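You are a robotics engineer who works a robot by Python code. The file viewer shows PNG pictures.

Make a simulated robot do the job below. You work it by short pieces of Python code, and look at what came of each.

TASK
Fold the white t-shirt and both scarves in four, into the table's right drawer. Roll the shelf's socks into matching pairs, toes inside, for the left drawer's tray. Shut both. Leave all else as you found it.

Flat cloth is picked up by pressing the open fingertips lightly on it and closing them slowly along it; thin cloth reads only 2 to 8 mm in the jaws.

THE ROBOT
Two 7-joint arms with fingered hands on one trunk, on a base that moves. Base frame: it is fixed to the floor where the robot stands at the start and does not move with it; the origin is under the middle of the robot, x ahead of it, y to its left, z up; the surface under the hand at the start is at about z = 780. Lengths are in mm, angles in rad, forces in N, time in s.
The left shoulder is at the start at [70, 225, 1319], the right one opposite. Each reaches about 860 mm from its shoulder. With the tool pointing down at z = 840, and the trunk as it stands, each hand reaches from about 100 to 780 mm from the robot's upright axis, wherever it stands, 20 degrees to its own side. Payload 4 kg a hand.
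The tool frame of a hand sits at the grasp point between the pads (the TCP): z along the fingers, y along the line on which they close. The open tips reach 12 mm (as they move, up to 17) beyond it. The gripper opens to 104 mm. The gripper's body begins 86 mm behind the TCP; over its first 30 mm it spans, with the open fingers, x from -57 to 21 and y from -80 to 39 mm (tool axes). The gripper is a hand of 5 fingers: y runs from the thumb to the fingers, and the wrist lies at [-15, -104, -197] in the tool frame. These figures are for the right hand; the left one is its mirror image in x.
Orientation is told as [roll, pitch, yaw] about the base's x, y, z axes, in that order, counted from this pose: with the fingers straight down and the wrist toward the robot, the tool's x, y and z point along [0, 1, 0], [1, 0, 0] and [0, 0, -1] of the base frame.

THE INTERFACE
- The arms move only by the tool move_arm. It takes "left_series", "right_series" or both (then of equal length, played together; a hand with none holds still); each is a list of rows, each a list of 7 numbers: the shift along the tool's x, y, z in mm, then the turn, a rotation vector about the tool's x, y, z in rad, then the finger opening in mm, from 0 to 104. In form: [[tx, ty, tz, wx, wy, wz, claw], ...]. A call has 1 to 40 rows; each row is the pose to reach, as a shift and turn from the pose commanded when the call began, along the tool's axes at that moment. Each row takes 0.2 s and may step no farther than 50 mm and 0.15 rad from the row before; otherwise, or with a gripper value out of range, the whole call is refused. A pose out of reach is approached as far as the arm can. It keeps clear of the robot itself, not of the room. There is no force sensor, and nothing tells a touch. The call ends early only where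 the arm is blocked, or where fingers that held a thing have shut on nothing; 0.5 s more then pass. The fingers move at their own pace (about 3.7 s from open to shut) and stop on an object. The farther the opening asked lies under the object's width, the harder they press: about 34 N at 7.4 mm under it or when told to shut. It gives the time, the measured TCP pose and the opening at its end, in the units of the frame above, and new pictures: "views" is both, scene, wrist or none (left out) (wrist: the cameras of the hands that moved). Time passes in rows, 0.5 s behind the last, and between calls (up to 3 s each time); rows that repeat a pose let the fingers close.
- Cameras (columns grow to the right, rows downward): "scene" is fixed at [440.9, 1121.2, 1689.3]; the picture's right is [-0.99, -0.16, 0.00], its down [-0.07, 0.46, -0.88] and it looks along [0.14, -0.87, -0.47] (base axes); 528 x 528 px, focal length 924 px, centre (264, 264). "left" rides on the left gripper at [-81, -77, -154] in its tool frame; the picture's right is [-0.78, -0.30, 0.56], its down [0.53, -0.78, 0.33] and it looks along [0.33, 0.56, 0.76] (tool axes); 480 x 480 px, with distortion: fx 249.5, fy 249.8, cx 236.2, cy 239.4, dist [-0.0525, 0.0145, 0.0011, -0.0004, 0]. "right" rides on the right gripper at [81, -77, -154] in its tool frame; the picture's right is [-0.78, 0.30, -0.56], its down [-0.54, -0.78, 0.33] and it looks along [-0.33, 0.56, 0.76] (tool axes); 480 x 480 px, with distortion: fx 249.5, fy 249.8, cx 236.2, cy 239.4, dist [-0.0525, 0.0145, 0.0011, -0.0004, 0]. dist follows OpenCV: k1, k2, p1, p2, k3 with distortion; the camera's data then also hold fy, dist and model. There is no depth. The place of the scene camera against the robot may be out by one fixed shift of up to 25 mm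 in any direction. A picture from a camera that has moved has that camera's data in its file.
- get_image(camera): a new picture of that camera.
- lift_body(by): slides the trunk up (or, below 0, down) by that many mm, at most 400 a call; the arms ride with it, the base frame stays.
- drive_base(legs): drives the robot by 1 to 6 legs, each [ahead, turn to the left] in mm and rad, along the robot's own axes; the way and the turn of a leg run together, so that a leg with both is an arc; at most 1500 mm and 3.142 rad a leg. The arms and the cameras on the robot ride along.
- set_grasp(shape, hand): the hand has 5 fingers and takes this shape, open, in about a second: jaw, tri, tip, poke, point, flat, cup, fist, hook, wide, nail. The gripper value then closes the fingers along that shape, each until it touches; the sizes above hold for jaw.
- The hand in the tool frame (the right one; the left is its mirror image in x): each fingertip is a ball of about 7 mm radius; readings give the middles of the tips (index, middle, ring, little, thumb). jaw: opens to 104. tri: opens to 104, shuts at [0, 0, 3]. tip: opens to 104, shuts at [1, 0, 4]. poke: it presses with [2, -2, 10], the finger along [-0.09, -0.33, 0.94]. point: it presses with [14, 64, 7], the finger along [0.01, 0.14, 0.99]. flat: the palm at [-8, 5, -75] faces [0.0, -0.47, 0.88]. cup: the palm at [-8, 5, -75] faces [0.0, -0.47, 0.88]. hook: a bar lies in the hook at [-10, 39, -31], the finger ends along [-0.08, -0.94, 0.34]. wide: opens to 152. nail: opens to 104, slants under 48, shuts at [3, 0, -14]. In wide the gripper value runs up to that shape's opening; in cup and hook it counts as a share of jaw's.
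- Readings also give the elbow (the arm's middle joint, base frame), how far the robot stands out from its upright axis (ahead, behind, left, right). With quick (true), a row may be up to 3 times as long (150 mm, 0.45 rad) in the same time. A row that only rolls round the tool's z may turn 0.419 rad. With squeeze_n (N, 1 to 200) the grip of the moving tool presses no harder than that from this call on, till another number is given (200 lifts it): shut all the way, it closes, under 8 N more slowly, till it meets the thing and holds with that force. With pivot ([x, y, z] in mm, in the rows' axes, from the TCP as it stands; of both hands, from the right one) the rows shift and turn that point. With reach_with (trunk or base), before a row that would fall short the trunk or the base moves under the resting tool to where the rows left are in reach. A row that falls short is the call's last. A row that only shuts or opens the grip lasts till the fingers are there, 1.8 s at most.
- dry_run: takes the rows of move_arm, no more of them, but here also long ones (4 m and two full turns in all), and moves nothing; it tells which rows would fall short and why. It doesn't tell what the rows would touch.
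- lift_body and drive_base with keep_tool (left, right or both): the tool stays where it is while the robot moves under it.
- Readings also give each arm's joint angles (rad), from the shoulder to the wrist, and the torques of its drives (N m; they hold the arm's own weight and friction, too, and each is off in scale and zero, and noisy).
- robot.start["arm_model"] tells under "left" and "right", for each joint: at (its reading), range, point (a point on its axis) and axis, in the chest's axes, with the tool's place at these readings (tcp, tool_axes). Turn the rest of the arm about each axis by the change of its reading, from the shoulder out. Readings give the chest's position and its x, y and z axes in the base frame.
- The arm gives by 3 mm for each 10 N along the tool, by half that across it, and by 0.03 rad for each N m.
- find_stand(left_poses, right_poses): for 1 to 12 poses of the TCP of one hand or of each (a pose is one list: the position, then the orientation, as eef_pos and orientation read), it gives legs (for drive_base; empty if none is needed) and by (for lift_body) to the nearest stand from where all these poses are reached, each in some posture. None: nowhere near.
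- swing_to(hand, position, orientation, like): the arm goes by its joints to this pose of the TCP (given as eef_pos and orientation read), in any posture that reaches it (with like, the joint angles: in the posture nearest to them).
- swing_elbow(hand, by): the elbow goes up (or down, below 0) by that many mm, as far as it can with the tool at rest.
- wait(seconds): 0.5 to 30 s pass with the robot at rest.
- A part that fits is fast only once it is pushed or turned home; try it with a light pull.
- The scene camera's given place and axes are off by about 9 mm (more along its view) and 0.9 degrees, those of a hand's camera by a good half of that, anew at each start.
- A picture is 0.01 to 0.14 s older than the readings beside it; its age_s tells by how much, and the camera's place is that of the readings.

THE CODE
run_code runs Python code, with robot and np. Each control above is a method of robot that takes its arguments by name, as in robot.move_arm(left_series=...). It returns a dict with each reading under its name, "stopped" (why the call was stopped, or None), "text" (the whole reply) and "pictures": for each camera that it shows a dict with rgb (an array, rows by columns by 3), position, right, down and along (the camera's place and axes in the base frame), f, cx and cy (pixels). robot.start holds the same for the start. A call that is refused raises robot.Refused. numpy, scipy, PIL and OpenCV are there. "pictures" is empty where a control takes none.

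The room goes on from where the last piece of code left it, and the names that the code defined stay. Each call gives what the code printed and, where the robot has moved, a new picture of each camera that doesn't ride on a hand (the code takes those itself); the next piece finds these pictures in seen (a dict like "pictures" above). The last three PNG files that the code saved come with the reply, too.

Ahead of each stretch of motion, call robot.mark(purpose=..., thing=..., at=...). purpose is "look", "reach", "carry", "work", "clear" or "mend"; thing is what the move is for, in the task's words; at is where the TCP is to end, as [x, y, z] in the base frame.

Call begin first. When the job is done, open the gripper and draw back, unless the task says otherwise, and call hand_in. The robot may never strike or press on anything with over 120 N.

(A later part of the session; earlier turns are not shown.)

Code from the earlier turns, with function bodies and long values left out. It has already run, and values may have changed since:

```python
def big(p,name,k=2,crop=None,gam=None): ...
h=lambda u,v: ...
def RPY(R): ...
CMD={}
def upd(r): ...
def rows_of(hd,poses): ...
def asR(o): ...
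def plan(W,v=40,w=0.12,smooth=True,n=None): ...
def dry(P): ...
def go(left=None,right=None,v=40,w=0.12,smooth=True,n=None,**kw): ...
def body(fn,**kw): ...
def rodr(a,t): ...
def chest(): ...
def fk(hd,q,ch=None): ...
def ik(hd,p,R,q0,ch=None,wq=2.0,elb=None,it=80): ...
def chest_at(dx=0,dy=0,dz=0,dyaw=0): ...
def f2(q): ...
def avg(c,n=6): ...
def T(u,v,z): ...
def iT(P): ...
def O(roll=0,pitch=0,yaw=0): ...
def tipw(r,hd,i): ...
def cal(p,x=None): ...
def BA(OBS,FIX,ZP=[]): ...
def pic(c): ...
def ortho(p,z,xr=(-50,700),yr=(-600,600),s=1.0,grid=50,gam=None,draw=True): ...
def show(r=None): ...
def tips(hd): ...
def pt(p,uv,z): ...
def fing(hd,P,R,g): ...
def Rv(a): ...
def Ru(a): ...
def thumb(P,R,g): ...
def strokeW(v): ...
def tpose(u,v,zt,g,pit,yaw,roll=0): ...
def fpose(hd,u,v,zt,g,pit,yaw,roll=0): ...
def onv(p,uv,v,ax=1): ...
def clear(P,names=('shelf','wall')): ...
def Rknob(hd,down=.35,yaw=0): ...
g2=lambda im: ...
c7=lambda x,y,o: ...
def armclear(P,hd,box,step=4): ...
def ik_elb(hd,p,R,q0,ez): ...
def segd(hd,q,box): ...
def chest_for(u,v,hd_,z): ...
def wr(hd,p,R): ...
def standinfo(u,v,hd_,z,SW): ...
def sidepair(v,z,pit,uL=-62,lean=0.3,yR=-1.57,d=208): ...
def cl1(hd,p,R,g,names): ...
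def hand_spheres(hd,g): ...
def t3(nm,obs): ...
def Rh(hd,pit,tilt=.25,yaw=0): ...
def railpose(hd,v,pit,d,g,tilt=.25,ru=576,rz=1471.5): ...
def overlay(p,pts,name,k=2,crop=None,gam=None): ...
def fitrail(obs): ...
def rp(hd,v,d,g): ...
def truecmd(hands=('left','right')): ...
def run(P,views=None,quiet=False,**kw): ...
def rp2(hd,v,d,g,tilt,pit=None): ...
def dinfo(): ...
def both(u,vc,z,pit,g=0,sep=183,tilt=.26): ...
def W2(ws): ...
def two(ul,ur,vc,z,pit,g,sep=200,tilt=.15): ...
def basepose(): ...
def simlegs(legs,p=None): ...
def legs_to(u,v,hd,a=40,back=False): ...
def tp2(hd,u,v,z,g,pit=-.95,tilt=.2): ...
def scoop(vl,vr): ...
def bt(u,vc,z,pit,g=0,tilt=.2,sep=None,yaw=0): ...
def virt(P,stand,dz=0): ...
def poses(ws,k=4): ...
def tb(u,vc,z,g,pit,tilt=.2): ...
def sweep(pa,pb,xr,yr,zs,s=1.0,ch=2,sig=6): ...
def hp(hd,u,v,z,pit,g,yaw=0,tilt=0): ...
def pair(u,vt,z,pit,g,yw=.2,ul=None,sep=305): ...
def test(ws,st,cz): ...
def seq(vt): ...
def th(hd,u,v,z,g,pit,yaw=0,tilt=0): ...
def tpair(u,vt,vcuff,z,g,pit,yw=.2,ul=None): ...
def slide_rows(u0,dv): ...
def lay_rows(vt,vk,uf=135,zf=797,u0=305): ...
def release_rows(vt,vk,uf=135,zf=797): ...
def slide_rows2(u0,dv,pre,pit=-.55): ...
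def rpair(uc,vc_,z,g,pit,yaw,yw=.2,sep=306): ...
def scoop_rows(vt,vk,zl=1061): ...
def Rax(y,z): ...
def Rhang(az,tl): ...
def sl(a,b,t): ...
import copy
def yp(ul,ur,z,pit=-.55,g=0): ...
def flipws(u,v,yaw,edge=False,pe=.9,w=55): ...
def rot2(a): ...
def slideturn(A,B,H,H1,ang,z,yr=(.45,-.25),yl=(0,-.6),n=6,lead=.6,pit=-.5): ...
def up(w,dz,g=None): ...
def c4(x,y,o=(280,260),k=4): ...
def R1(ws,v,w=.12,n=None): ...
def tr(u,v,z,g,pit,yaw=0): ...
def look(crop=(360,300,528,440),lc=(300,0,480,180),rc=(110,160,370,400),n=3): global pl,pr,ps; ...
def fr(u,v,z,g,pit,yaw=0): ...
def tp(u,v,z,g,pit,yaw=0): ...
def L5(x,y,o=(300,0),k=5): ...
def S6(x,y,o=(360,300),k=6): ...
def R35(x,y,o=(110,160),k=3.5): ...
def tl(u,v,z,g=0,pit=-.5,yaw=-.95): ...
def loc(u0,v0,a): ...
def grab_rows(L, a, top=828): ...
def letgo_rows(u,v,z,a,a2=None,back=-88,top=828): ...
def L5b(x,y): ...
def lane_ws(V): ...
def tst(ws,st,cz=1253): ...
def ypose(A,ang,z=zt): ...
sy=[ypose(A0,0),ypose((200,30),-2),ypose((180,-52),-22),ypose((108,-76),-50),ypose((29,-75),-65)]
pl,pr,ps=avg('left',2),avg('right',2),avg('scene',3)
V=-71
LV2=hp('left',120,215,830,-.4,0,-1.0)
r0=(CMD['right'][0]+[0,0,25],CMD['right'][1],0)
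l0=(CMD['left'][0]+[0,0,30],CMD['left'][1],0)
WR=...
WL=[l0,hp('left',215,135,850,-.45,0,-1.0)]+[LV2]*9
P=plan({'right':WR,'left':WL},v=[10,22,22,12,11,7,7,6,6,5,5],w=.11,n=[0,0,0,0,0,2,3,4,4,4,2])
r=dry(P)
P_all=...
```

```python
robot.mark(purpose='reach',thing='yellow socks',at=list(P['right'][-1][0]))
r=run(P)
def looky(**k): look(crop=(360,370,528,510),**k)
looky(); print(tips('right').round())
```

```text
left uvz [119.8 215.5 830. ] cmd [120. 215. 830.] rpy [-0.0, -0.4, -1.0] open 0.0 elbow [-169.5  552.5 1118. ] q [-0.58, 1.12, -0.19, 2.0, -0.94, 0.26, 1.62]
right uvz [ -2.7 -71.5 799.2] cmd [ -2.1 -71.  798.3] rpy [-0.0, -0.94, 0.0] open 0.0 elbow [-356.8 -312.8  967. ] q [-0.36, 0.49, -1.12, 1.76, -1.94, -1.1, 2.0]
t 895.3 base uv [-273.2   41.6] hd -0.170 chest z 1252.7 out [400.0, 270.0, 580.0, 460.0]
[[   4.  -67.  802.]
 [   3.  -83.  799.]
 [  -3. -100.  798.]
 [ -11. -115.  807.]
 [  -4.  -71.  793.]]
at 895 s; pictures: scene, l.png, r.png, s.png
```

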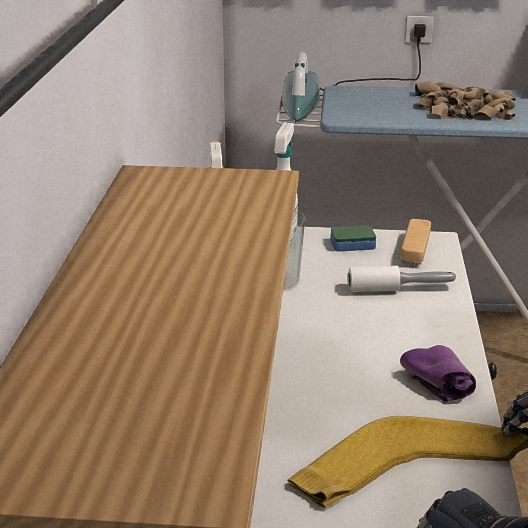

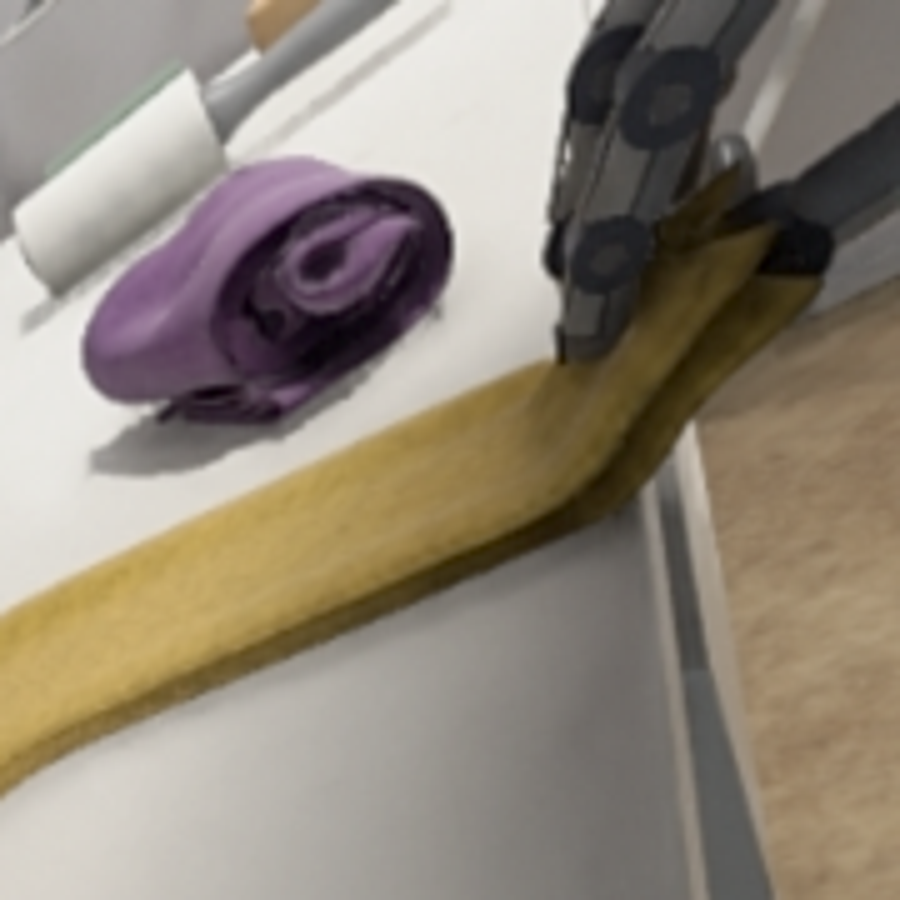

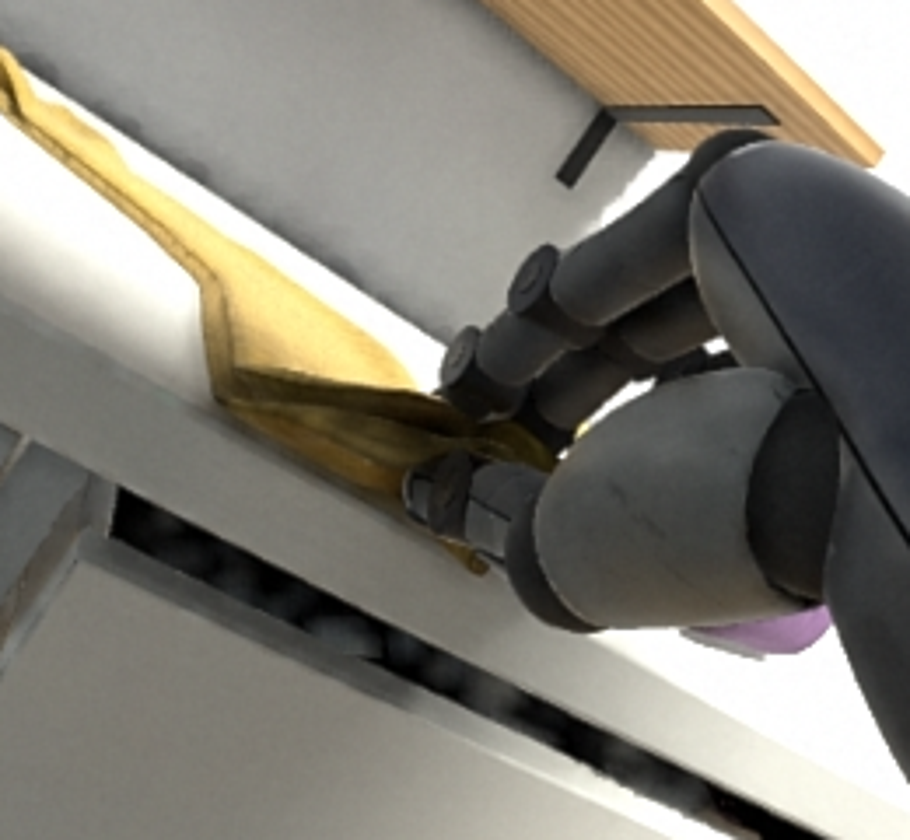

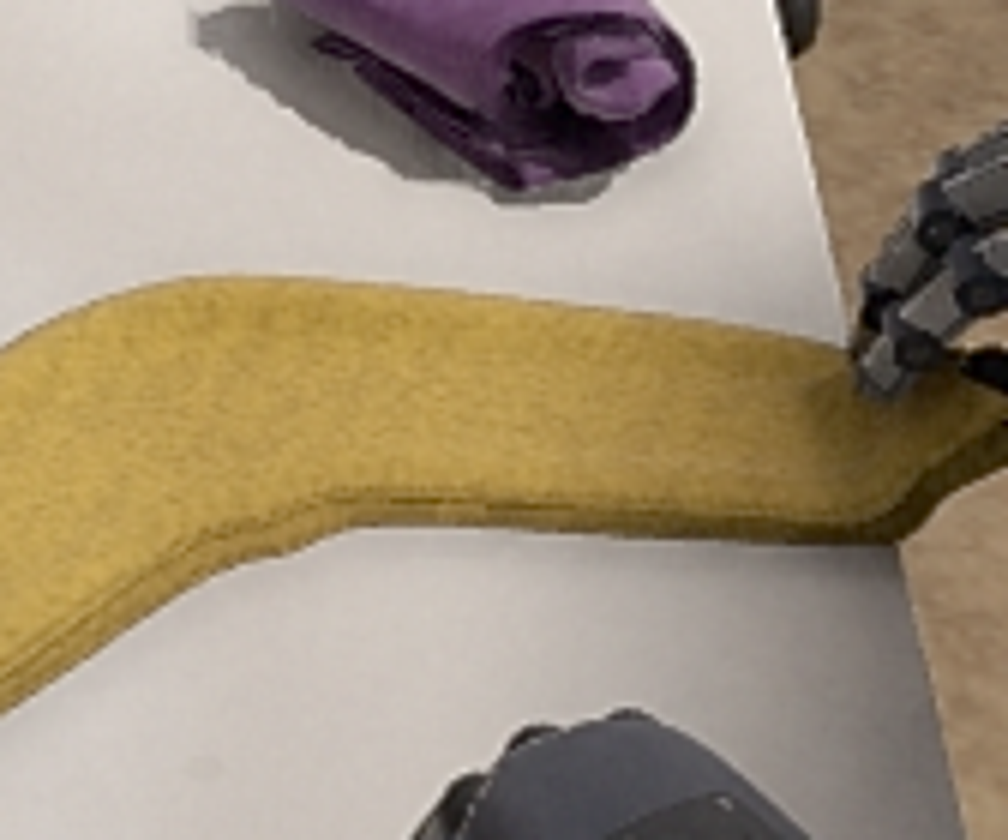

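```python
V=-72
ws=[tp(2,V,820,0,-.5),tp(22,V,829,0,.1),tp(41,V,820,0,.6),tp(51,V,805,0,.9),tp(51,V,805,0,.9),tr(46,V,814,14,.55),tr(49,V,805,32,.15),tr(49,V,792,40,-.25),tr(49,V,789,40,-.45)]
P=R1(ws,[8,8,8,8,5,6,7,7,5],w=.125,n=[0,0,0,0,1,4,4,4,2])
r=dry(P); c=clear(P,['table','shelf'])
if 'short' not in r['text']:
    robot.mark(purpose='work',thing='yellow socks',at=list(P['right'][-1][0]))
    r=run(P); looky(); print(tips('right').round())
```

```text
30 rows: every row is in reach
right fingertips at the last pose, as now bent (base frame): [[336.0, -61.0, 804.0], [334.0, -78.0, 801.0], [329.0, -94.0, 804.0], [327.0, -110.0, 816.0], [324.0, -67.0, 799.0]]
clearance {'right-table': (0.2, 30, 36), 'right-shelf': (177.3, 15, 53)}
left uvz [119.1 215.6 830.3] cmd [120. 215. 830.] rpy [-0.0, -0.4, -1.0] open 0.0 elbow [-170.5  552.5 1118. ] q [-0.57, 1.12, -0.19, 2.0, -0.94, 0.27, 1.62]
right uvz [ 70.6 -71.7 808.4] cmd [ 72.6 -72.  804.1] rpy [-0.0, -0.44, 0.01] open 38.4 elbow [-239.  -346.9  959. ] q [0.07, 0.54, -1.27, 2.08, -0.83, -1.19, 1.33]
t 901.7 base uv [-273.2   41.6] hd -0.170 chest z 1253.7 out [400.0, 270.0, 570.0, 470.0]
[[  96.  -65.  817.]
 [  97.  -82.  816.]
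 [  96. -100.  821.]
 [  91. -114.  832.]
 [  49.  -72.  794.]]
at 902 s; pictures: scene, l.png, r.png, s.png
```

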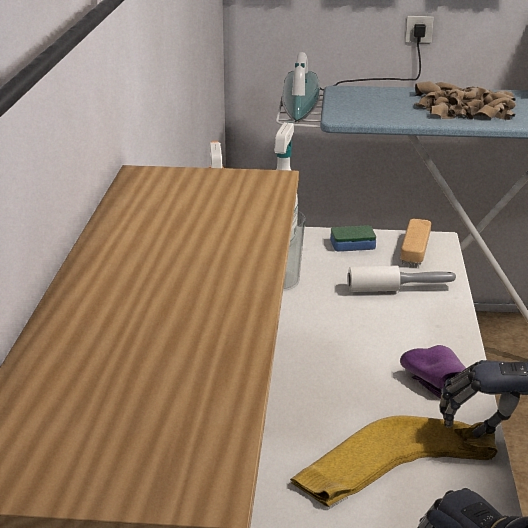

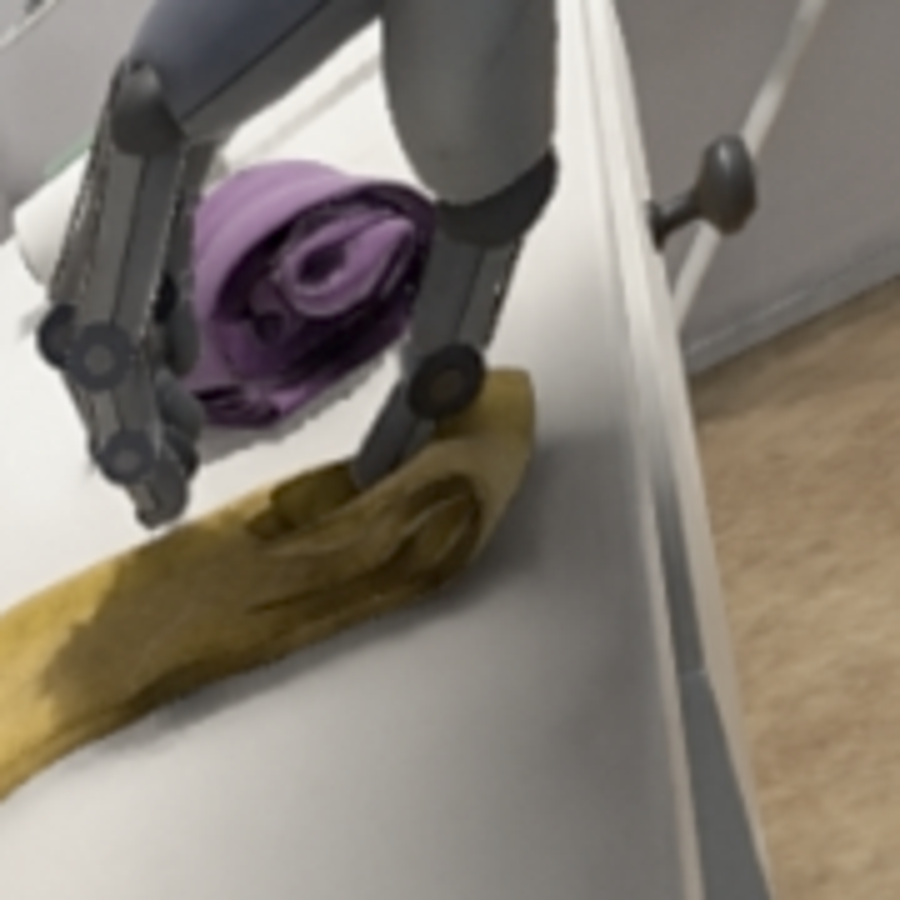

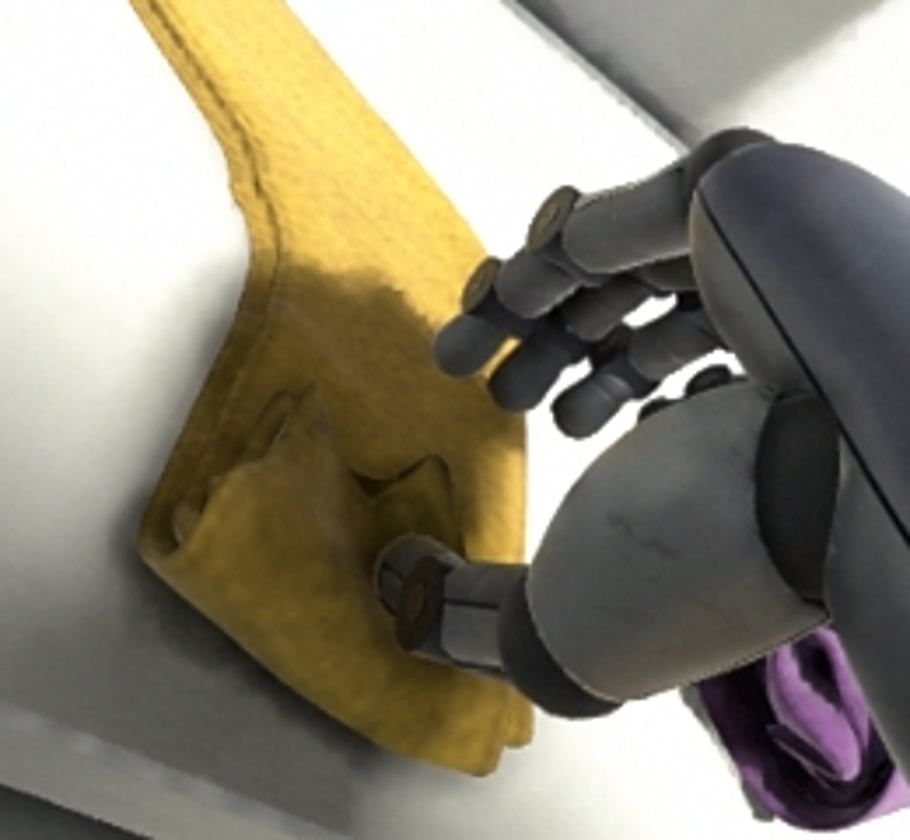

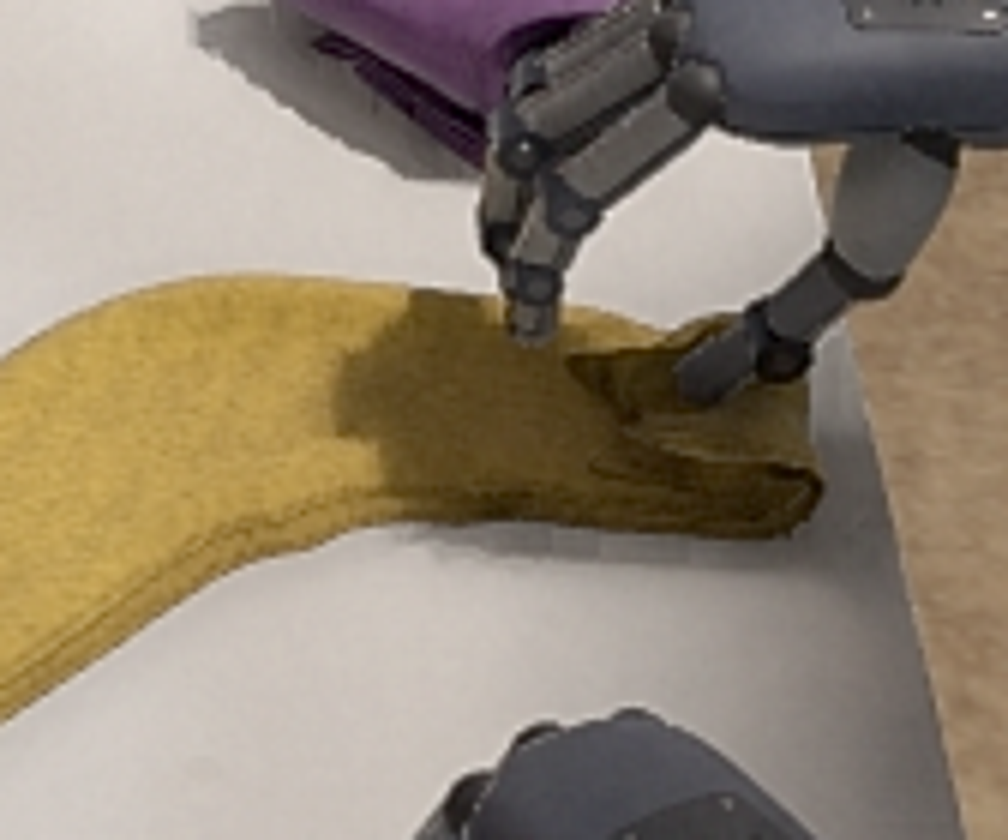

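```python
print([pt(pr,h(*R35(*q)),790).round() for q in[(315,388),(365,478),(440,457),(465,545)]])
t3('left apex',[(pl,L5(483,520)),(pr,R35(140,548))])
print([pt(pr,h(*R35(*q)),z).round() for q in[(290,685),(480,775)] for z in(790,797)])
t3('right apex',[(pl,L5(535,400)),(pr,R35(485,772))])
```

```text
[array([ 90., -47., 790.]), array([ 72., -64., 790.]), array([ 92., -85., 790.]), array([ 69., -93., 790.])]
left apex [ 25.7 -21.2 793.8] [0.9, 0.9]
[array([ 18., -55., 790.]), array([ 14., -52., 797.]), array([ 18., -98., 790.]), array([ 13., -92., 797.])]
right apex [  21.8 -105.7  779.6] [3.3, 3.3]
at 902 s; pictures: none, as the robot has not moved
```

```python
V=-73
ws=[tr(49,V,789.5,22,-.7),tr(49,V,790,5,-.72),tr(49,V,790,5,-.72),fr(66,V,794,5,-.2),fr(65,V,790,6,.2),fr(64,V,789.5,22,.6),fr(62,V,789.5,44,.55),fr(17,V,789.5,62,.35)]
P=R1(ws,[6,6,6,6,5,6,6,8],w=.13,n=[4,4,1,0,0,4,4,0])
r=dry(P); c=clear(P,['table','shelf'])
if 'short' not in r['text']:
    robot.mark(purpose='work',thing='yellow socks',at=list(P['right'][-1][0]))
    r=run(P); looky(); print(tips('right').round())
```

```text
32 rows: every row is in reach
right fingertips at the last pose, as now bent (base frame): [[262.0, -64.0, 794.0], [263.0, -81.0, 794.0], [267.0, -98.0, 798.0], [273.0, -112.0, 809.0], [214.0, -74.0, 813.0]]
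clearance {'right-table': (-0.2, 2, 36), 'right-shelf': (237.4, 21, 53)}
left uvz [119.5 215.5 830.3] cmd [120. 215. 830.] rpy [-0.0, -0.4, -1.0] open 0.2 elbow [-170.5  552.5 1118. ] q [-0.57, 1.12, -0.19, 2.0, -0.94, 0.26, 1.62]
right uvz [-16.4 -70.7 811.2] cmd [-17.3 -70.5 806.3] rpy [-0.0, 0.34, 0.01] open 64.0 elbow [-190.3 -326.5  953. ] q [0.2, 0.44, -1.12, 2.22, 0.11, -1.75, 1.01]
t 908.6 base uv [-273.2   41.6] hd -0.170 chest z 1253.4 out [400.0, 270.0, 570.0, 440.0]
[[  20.  -64.  794.]
 [  20.  -81.  794.]
 [  19.  -98.  799.]
 [  26. -114.  809.]
 [ -54.  -71.  822.]]
at 909 s; pictures: scene, l.png, r.png, s.png
```

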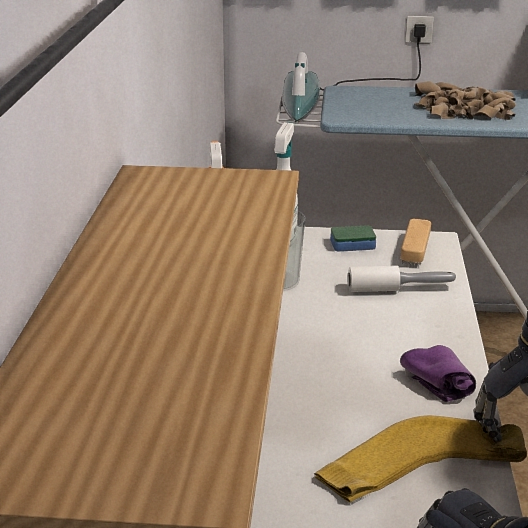

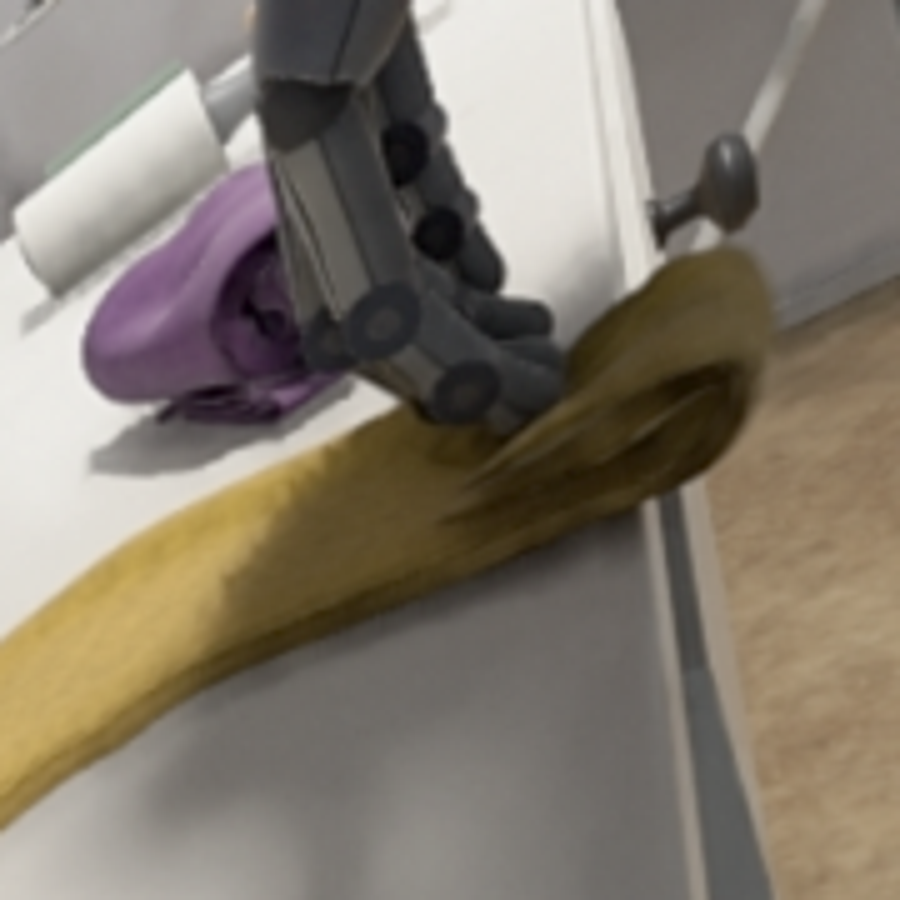

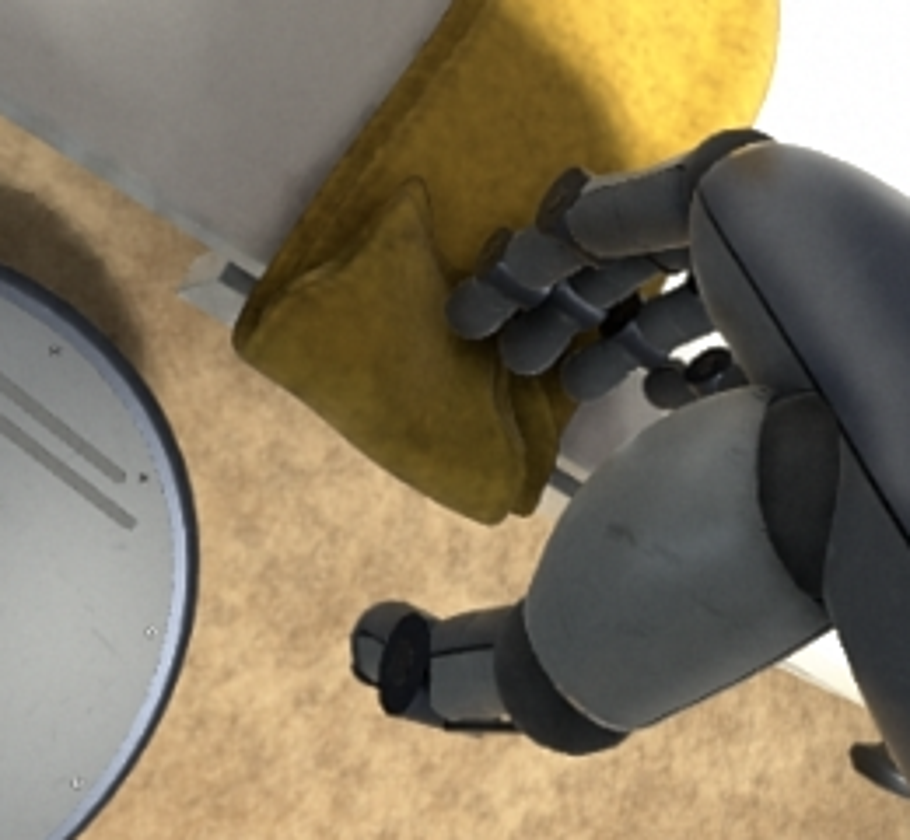

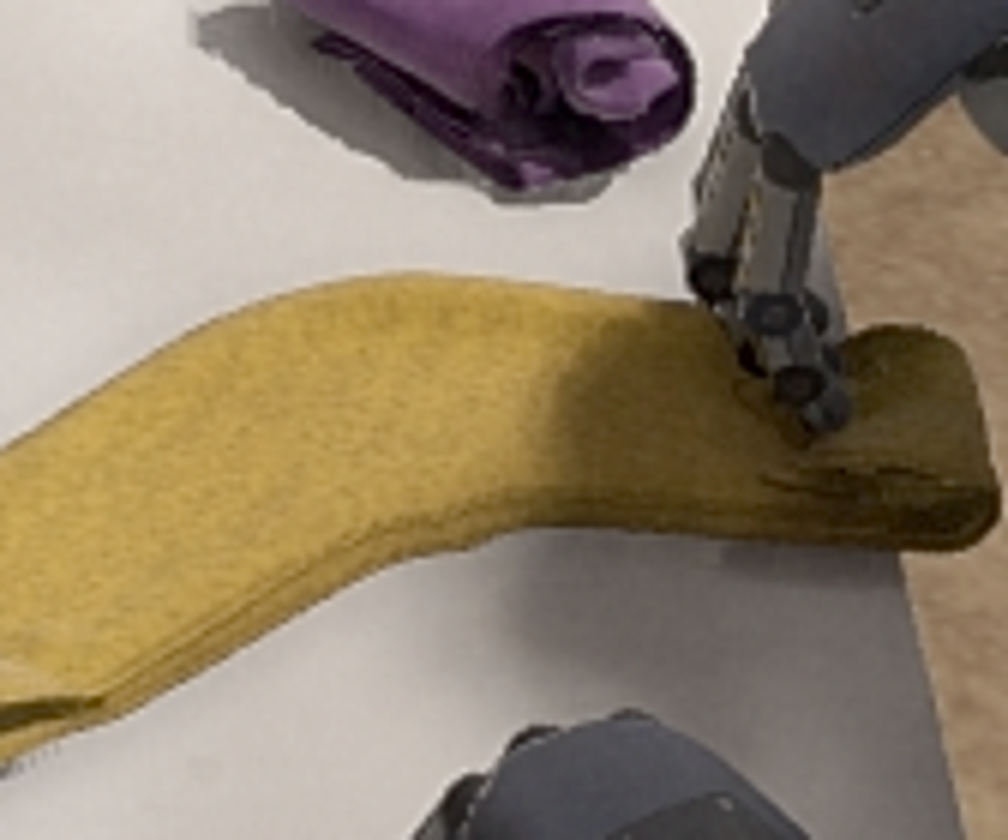

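```python
V=-71
ws=[fr(17,V,789.5,62,-.35),fr(17,V,789.5,40,-.75),fr(17,V,789.5,25,-.8),fr(17,V,792,15,-.58),tr(-5,V,786,9,-.58),tr(-2,V,789,5,-.6)]
p_,R_,g_=ws[-1]; ws+=[(p_,R_,0),(p_,R_,0)]
P=R1(ws,[9,8,6,6,6,6,6,6],w=.13,n=[0,4,3,3,2,2,2,2])
r=dry(P); c=clear(P,['table','drawerR'])
if 'short' not in r['text'] and c['right-table'][0]>-3:
    robot.mark(purpose='work',thing='yellow socks',at=list(P['right'][-1][0]))
    r=run(P); looky(); print(tips('right').round())
```

```text
24 rows: every row is in reach
right fingertips at the last pose, as now bent (base frame): [[293.0, -62.0, 816.0], [295.0, -79.0, 816.0], [294.0, -96.0, 820.0], [291.0, -111.0, 831.0], [230.0, -73.0, 774.0]]
clearance {'right-table': (-1.8, 17, 36), 'right-drawerR': (10.9, 13, 36)}
left uvz [119.9 215.6 830.1] cmd [120. 215. 830.] rpy [-0.0, -0.4, -1.0] open 0.6 elbow [-169.5  552.5 1118. ] q [-0.58, 1.12, -0.19, 2.0, -0.94, 0.26, 1.62]
right uvz [  4.  -71.8 798.2] cmd [  4.6 -71.  797.5] rpy [-0.0, -0.6, 0.0] open 7.0 elbow [-289.8 -355.   968. ] q [-0.1, 0.59, -1.38, 2.02, -1.26, -1.21, 1.59]
t 914.2 base uv [-273.2   41.6] hd -0.170 chest z 1253.0 out [400.0, 270.0, 580.0, 480.0]
[[  17.  -68.  802.]
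 [  16.  -84.  802.]
 [   9. -100.  802.]
 [   3. -114.  812.]
 [  -0.  -72.  795.]]
at 914 s; pictures: scene, l.png, r.png, s.png
```

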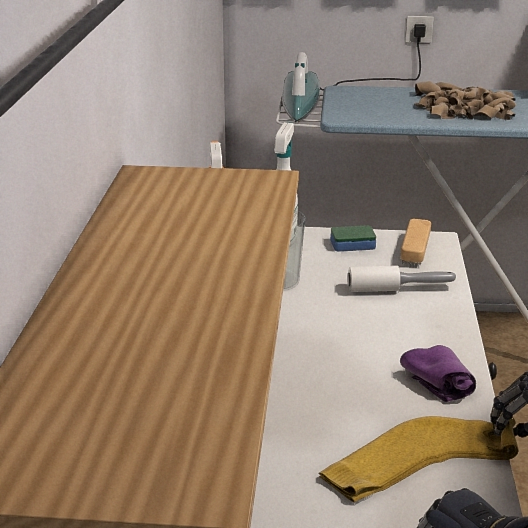

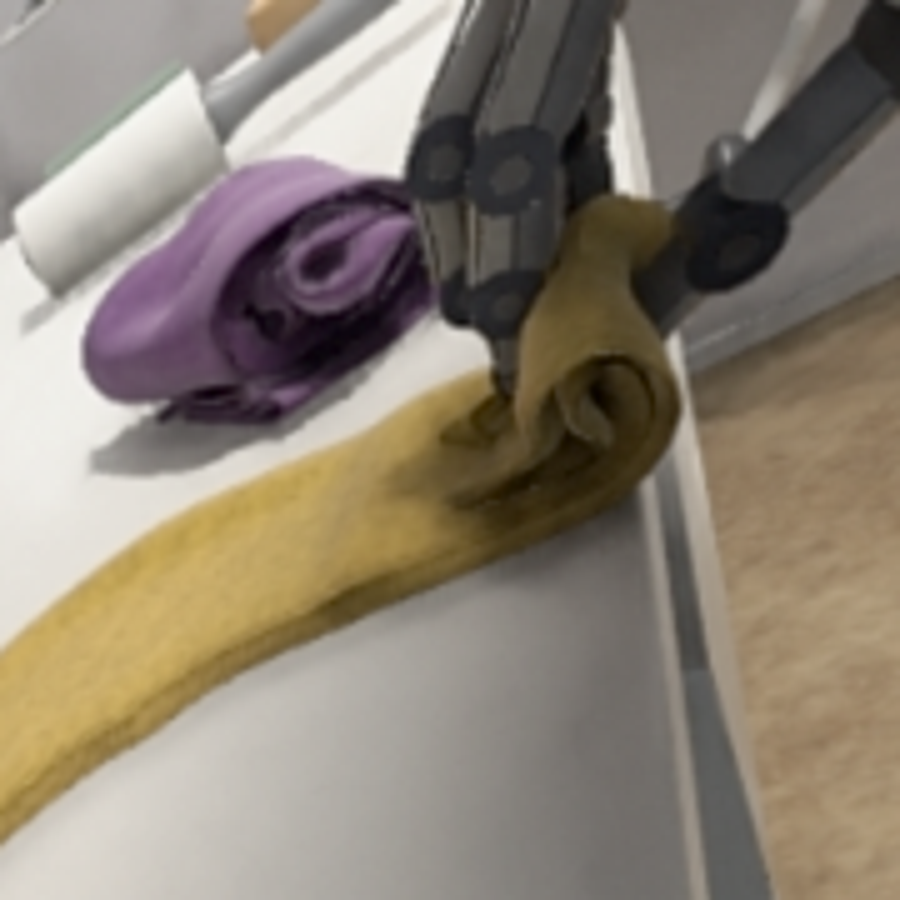

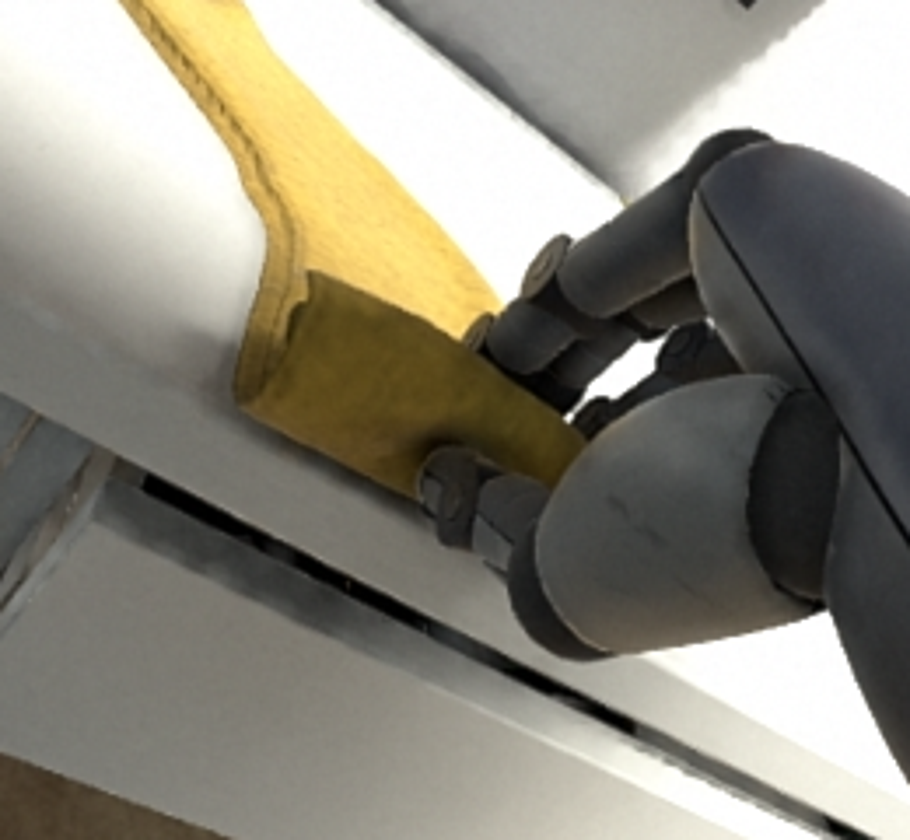

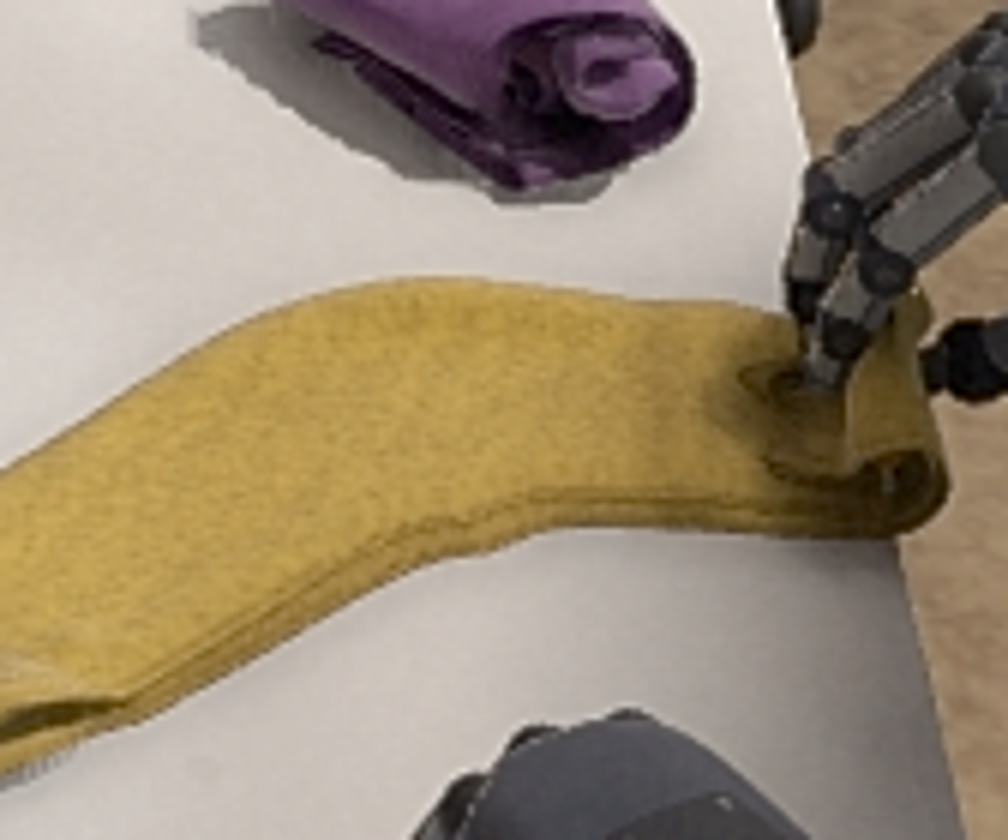

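```python
V=-71
ws=[tp(10,V,820,0,-.2),tp(32,V,833,0,.22,.03),tp(57,V,825,0,.62,.07),tp(69,V,808,0,.9,.1),tp(69,V,808,0,.9,.1),tr(65,V,817,14,.58,.1),tr(68,V,808,32,.18,.1),tr(70,V,796,42,-.2,.1),tr(70,V,792,44,-.42,.1),tr(70,V,792,44,-.45,.1)]
P=R1(ws,[8,8,8,8,5,6,7,7,5,5],w=.125,n=[0,0,0,0,1,4,4,4,2,1])
r=dry(P); c=clear(P,['table','shelf'])
if 'short' not in r['text']:
    robot.mark(purpose='work',thing='yellow socks',at=list(P['right'][-1][0]))
    r=run(P); looky(lc=(280,20,460,200)); print(tips('right').round())
```

```text
29 rows: every row is in reach
right fingertips at the last pose, as now bent (base frame): [[363.0, -56.0, 810.0], [365.0, -71.0, 810.0], [361.0, -88.0, 811.0], [359.0, -102.0, 822.0], [346.0, -63.0, 806.0]]
clearance {'right-table': (3.2, 29, 36), 'right-shelf': (158.2, 13, 53)}
left uvz [119.5 215.5 830.2] cmd [120. 215. 830.] rpy [-0.0, -0.4, -1.0] open 0.2 elbow [-169.5  552.5 1117. ] q [-0.57, 1.12, -0.19, 2.0, -0.94, 0.26, 1.62]
right uvz [ 93.1 -67.6 812.1] cmd [ 95.3 -68.5 807.9] rpy [-0.0, -0.44, 0.11] open 44.3 elbow [-210.1 -362.1  968. ] q [0.18, 0.57, -1.3, 2.07, -0.71, -1.12, 1.3]
t 920.5 base uv [-273.2   41.6] hd -0.170 chest z 1253.1 out [420.0, 270.0, 570.0, 480.0]
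[[ 121.  -58.  821.]
 [ 123.  -75.  821.]
 [ 122.  -92.  825.]
 [ 120. -108.  836.]
 [  70.  -70.  798.]]
at 920 s; pictures: scene, l.png, r.png, s.png
```

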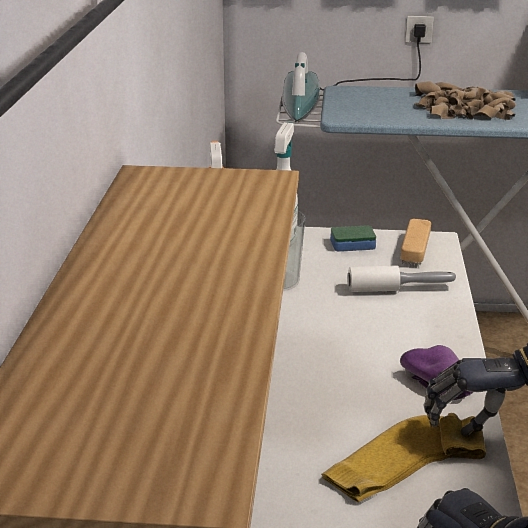

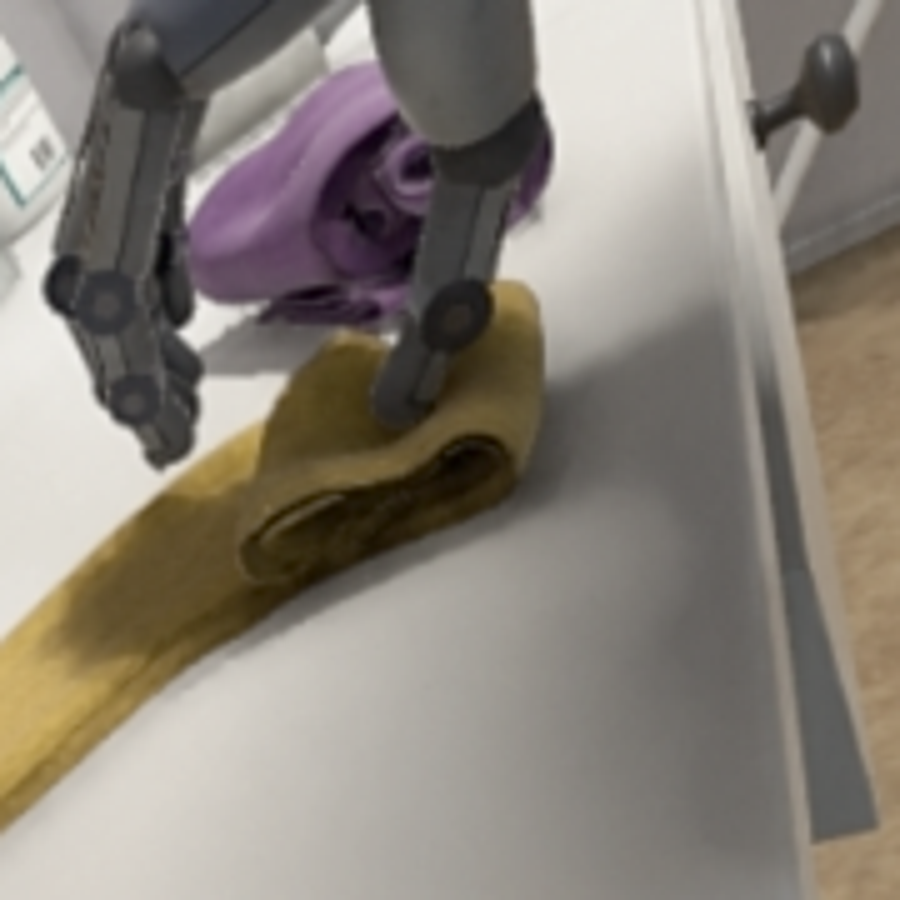

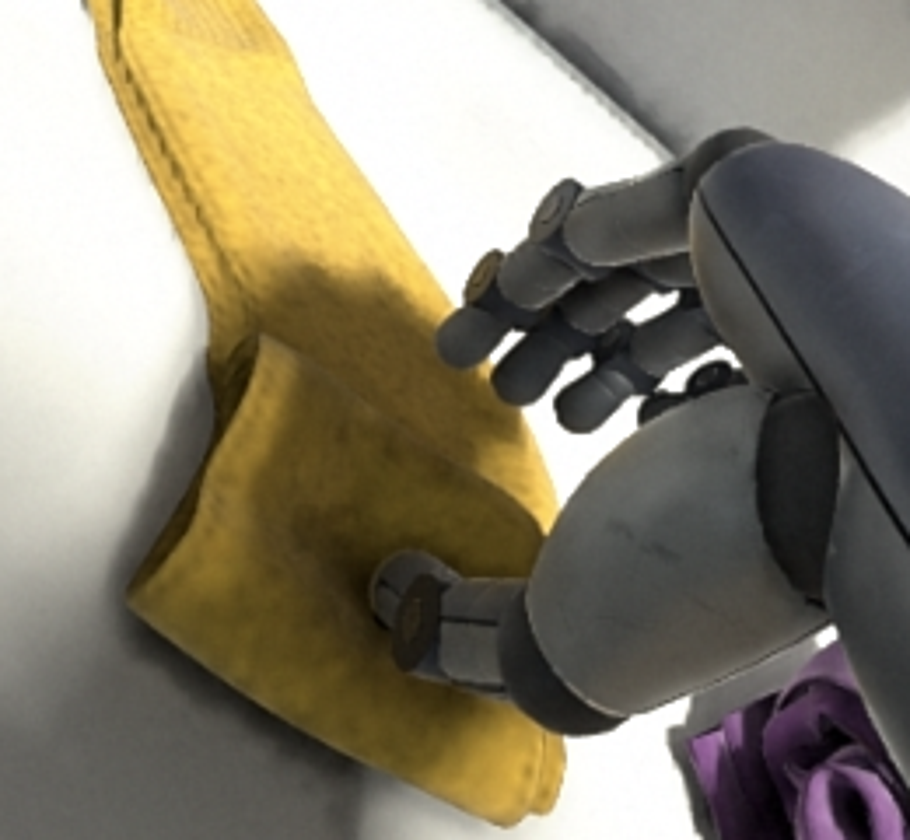

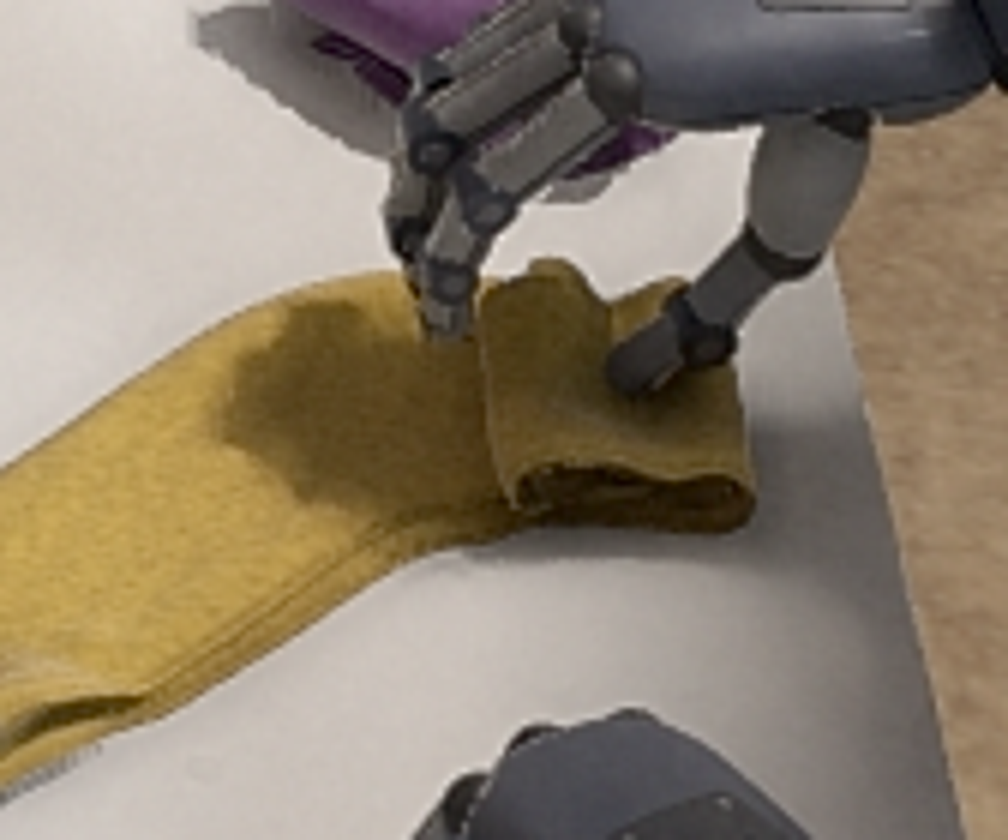

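```python
ws=[tr(71,V,825,46,-.55,.1),tr(35,V-2,838,52,-.72,.1),tr(2,V-4,815,54,-.85,.1)]
P=R1(ws,[10,16,14],w=.125)
r=dry(P); c=clear(P,['table','shelf'])
if 'short' not in r['text']:
    robot.mark(purpose='work',thing='yellow socks',at=list(P['right'][-1][0]))
    r=run(P); looky(lc=(280,20,460,200)); print(tips('right').round())
    ortho(ps,784,xr=(-40,320),yr=(-180,140),s=2.5,gam=lambda a:(255*(a/255.)**.75).astype(np.uint8)).save('s.png')
```

```text
10 rows: every row is in reach
right fingertips at the last pose, as now bent (base frame): [[299.0, -61.0, 863.0], [302.0, -78.0, 863.0], [302.0, -95.0, 866.0], [297.0, -111.0, 875.0], [262.0, -74.0, 821.0]]
clearance {'right-table': (12.7, 1, 36), 'right-shelf': (288.1, 4, 31)}
left uvz [119.7 215.5 830.2] cmd [120. 215. 830.] rpy [-0.0, -0.4, -1.0] open 0.0 elbow [-170.5  552.5 1118. ] q [-0.57, 1.12, -0.19, 2.0, -0.94, 0.27, 1.62]
right uvz [ 21.1 -73.1 844.2] cmd [ 22.4 -73.  843.3] rpy [-0.0, -0.84, 0.11] open 53.0 elbow [-282.4 -376.6  980. ] q [-0.06, 0.67, -1.41, 2.03, -1.52, -1.15, 1.74]
t 922.9 base uv [-273.2   41.6] hd -0.170 chest z 1253.9 out [400.0, 270.0, 570.0, 500.0]
[[  46.  -64.  867.]
 [  47.  -81.  868.]
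 [  47.  -98.  870.]
 [  41. -114.  880.]
 [   1.  -75.  817.]]
at 923 s; pictures: scene, l.png, r.png, s.png
```

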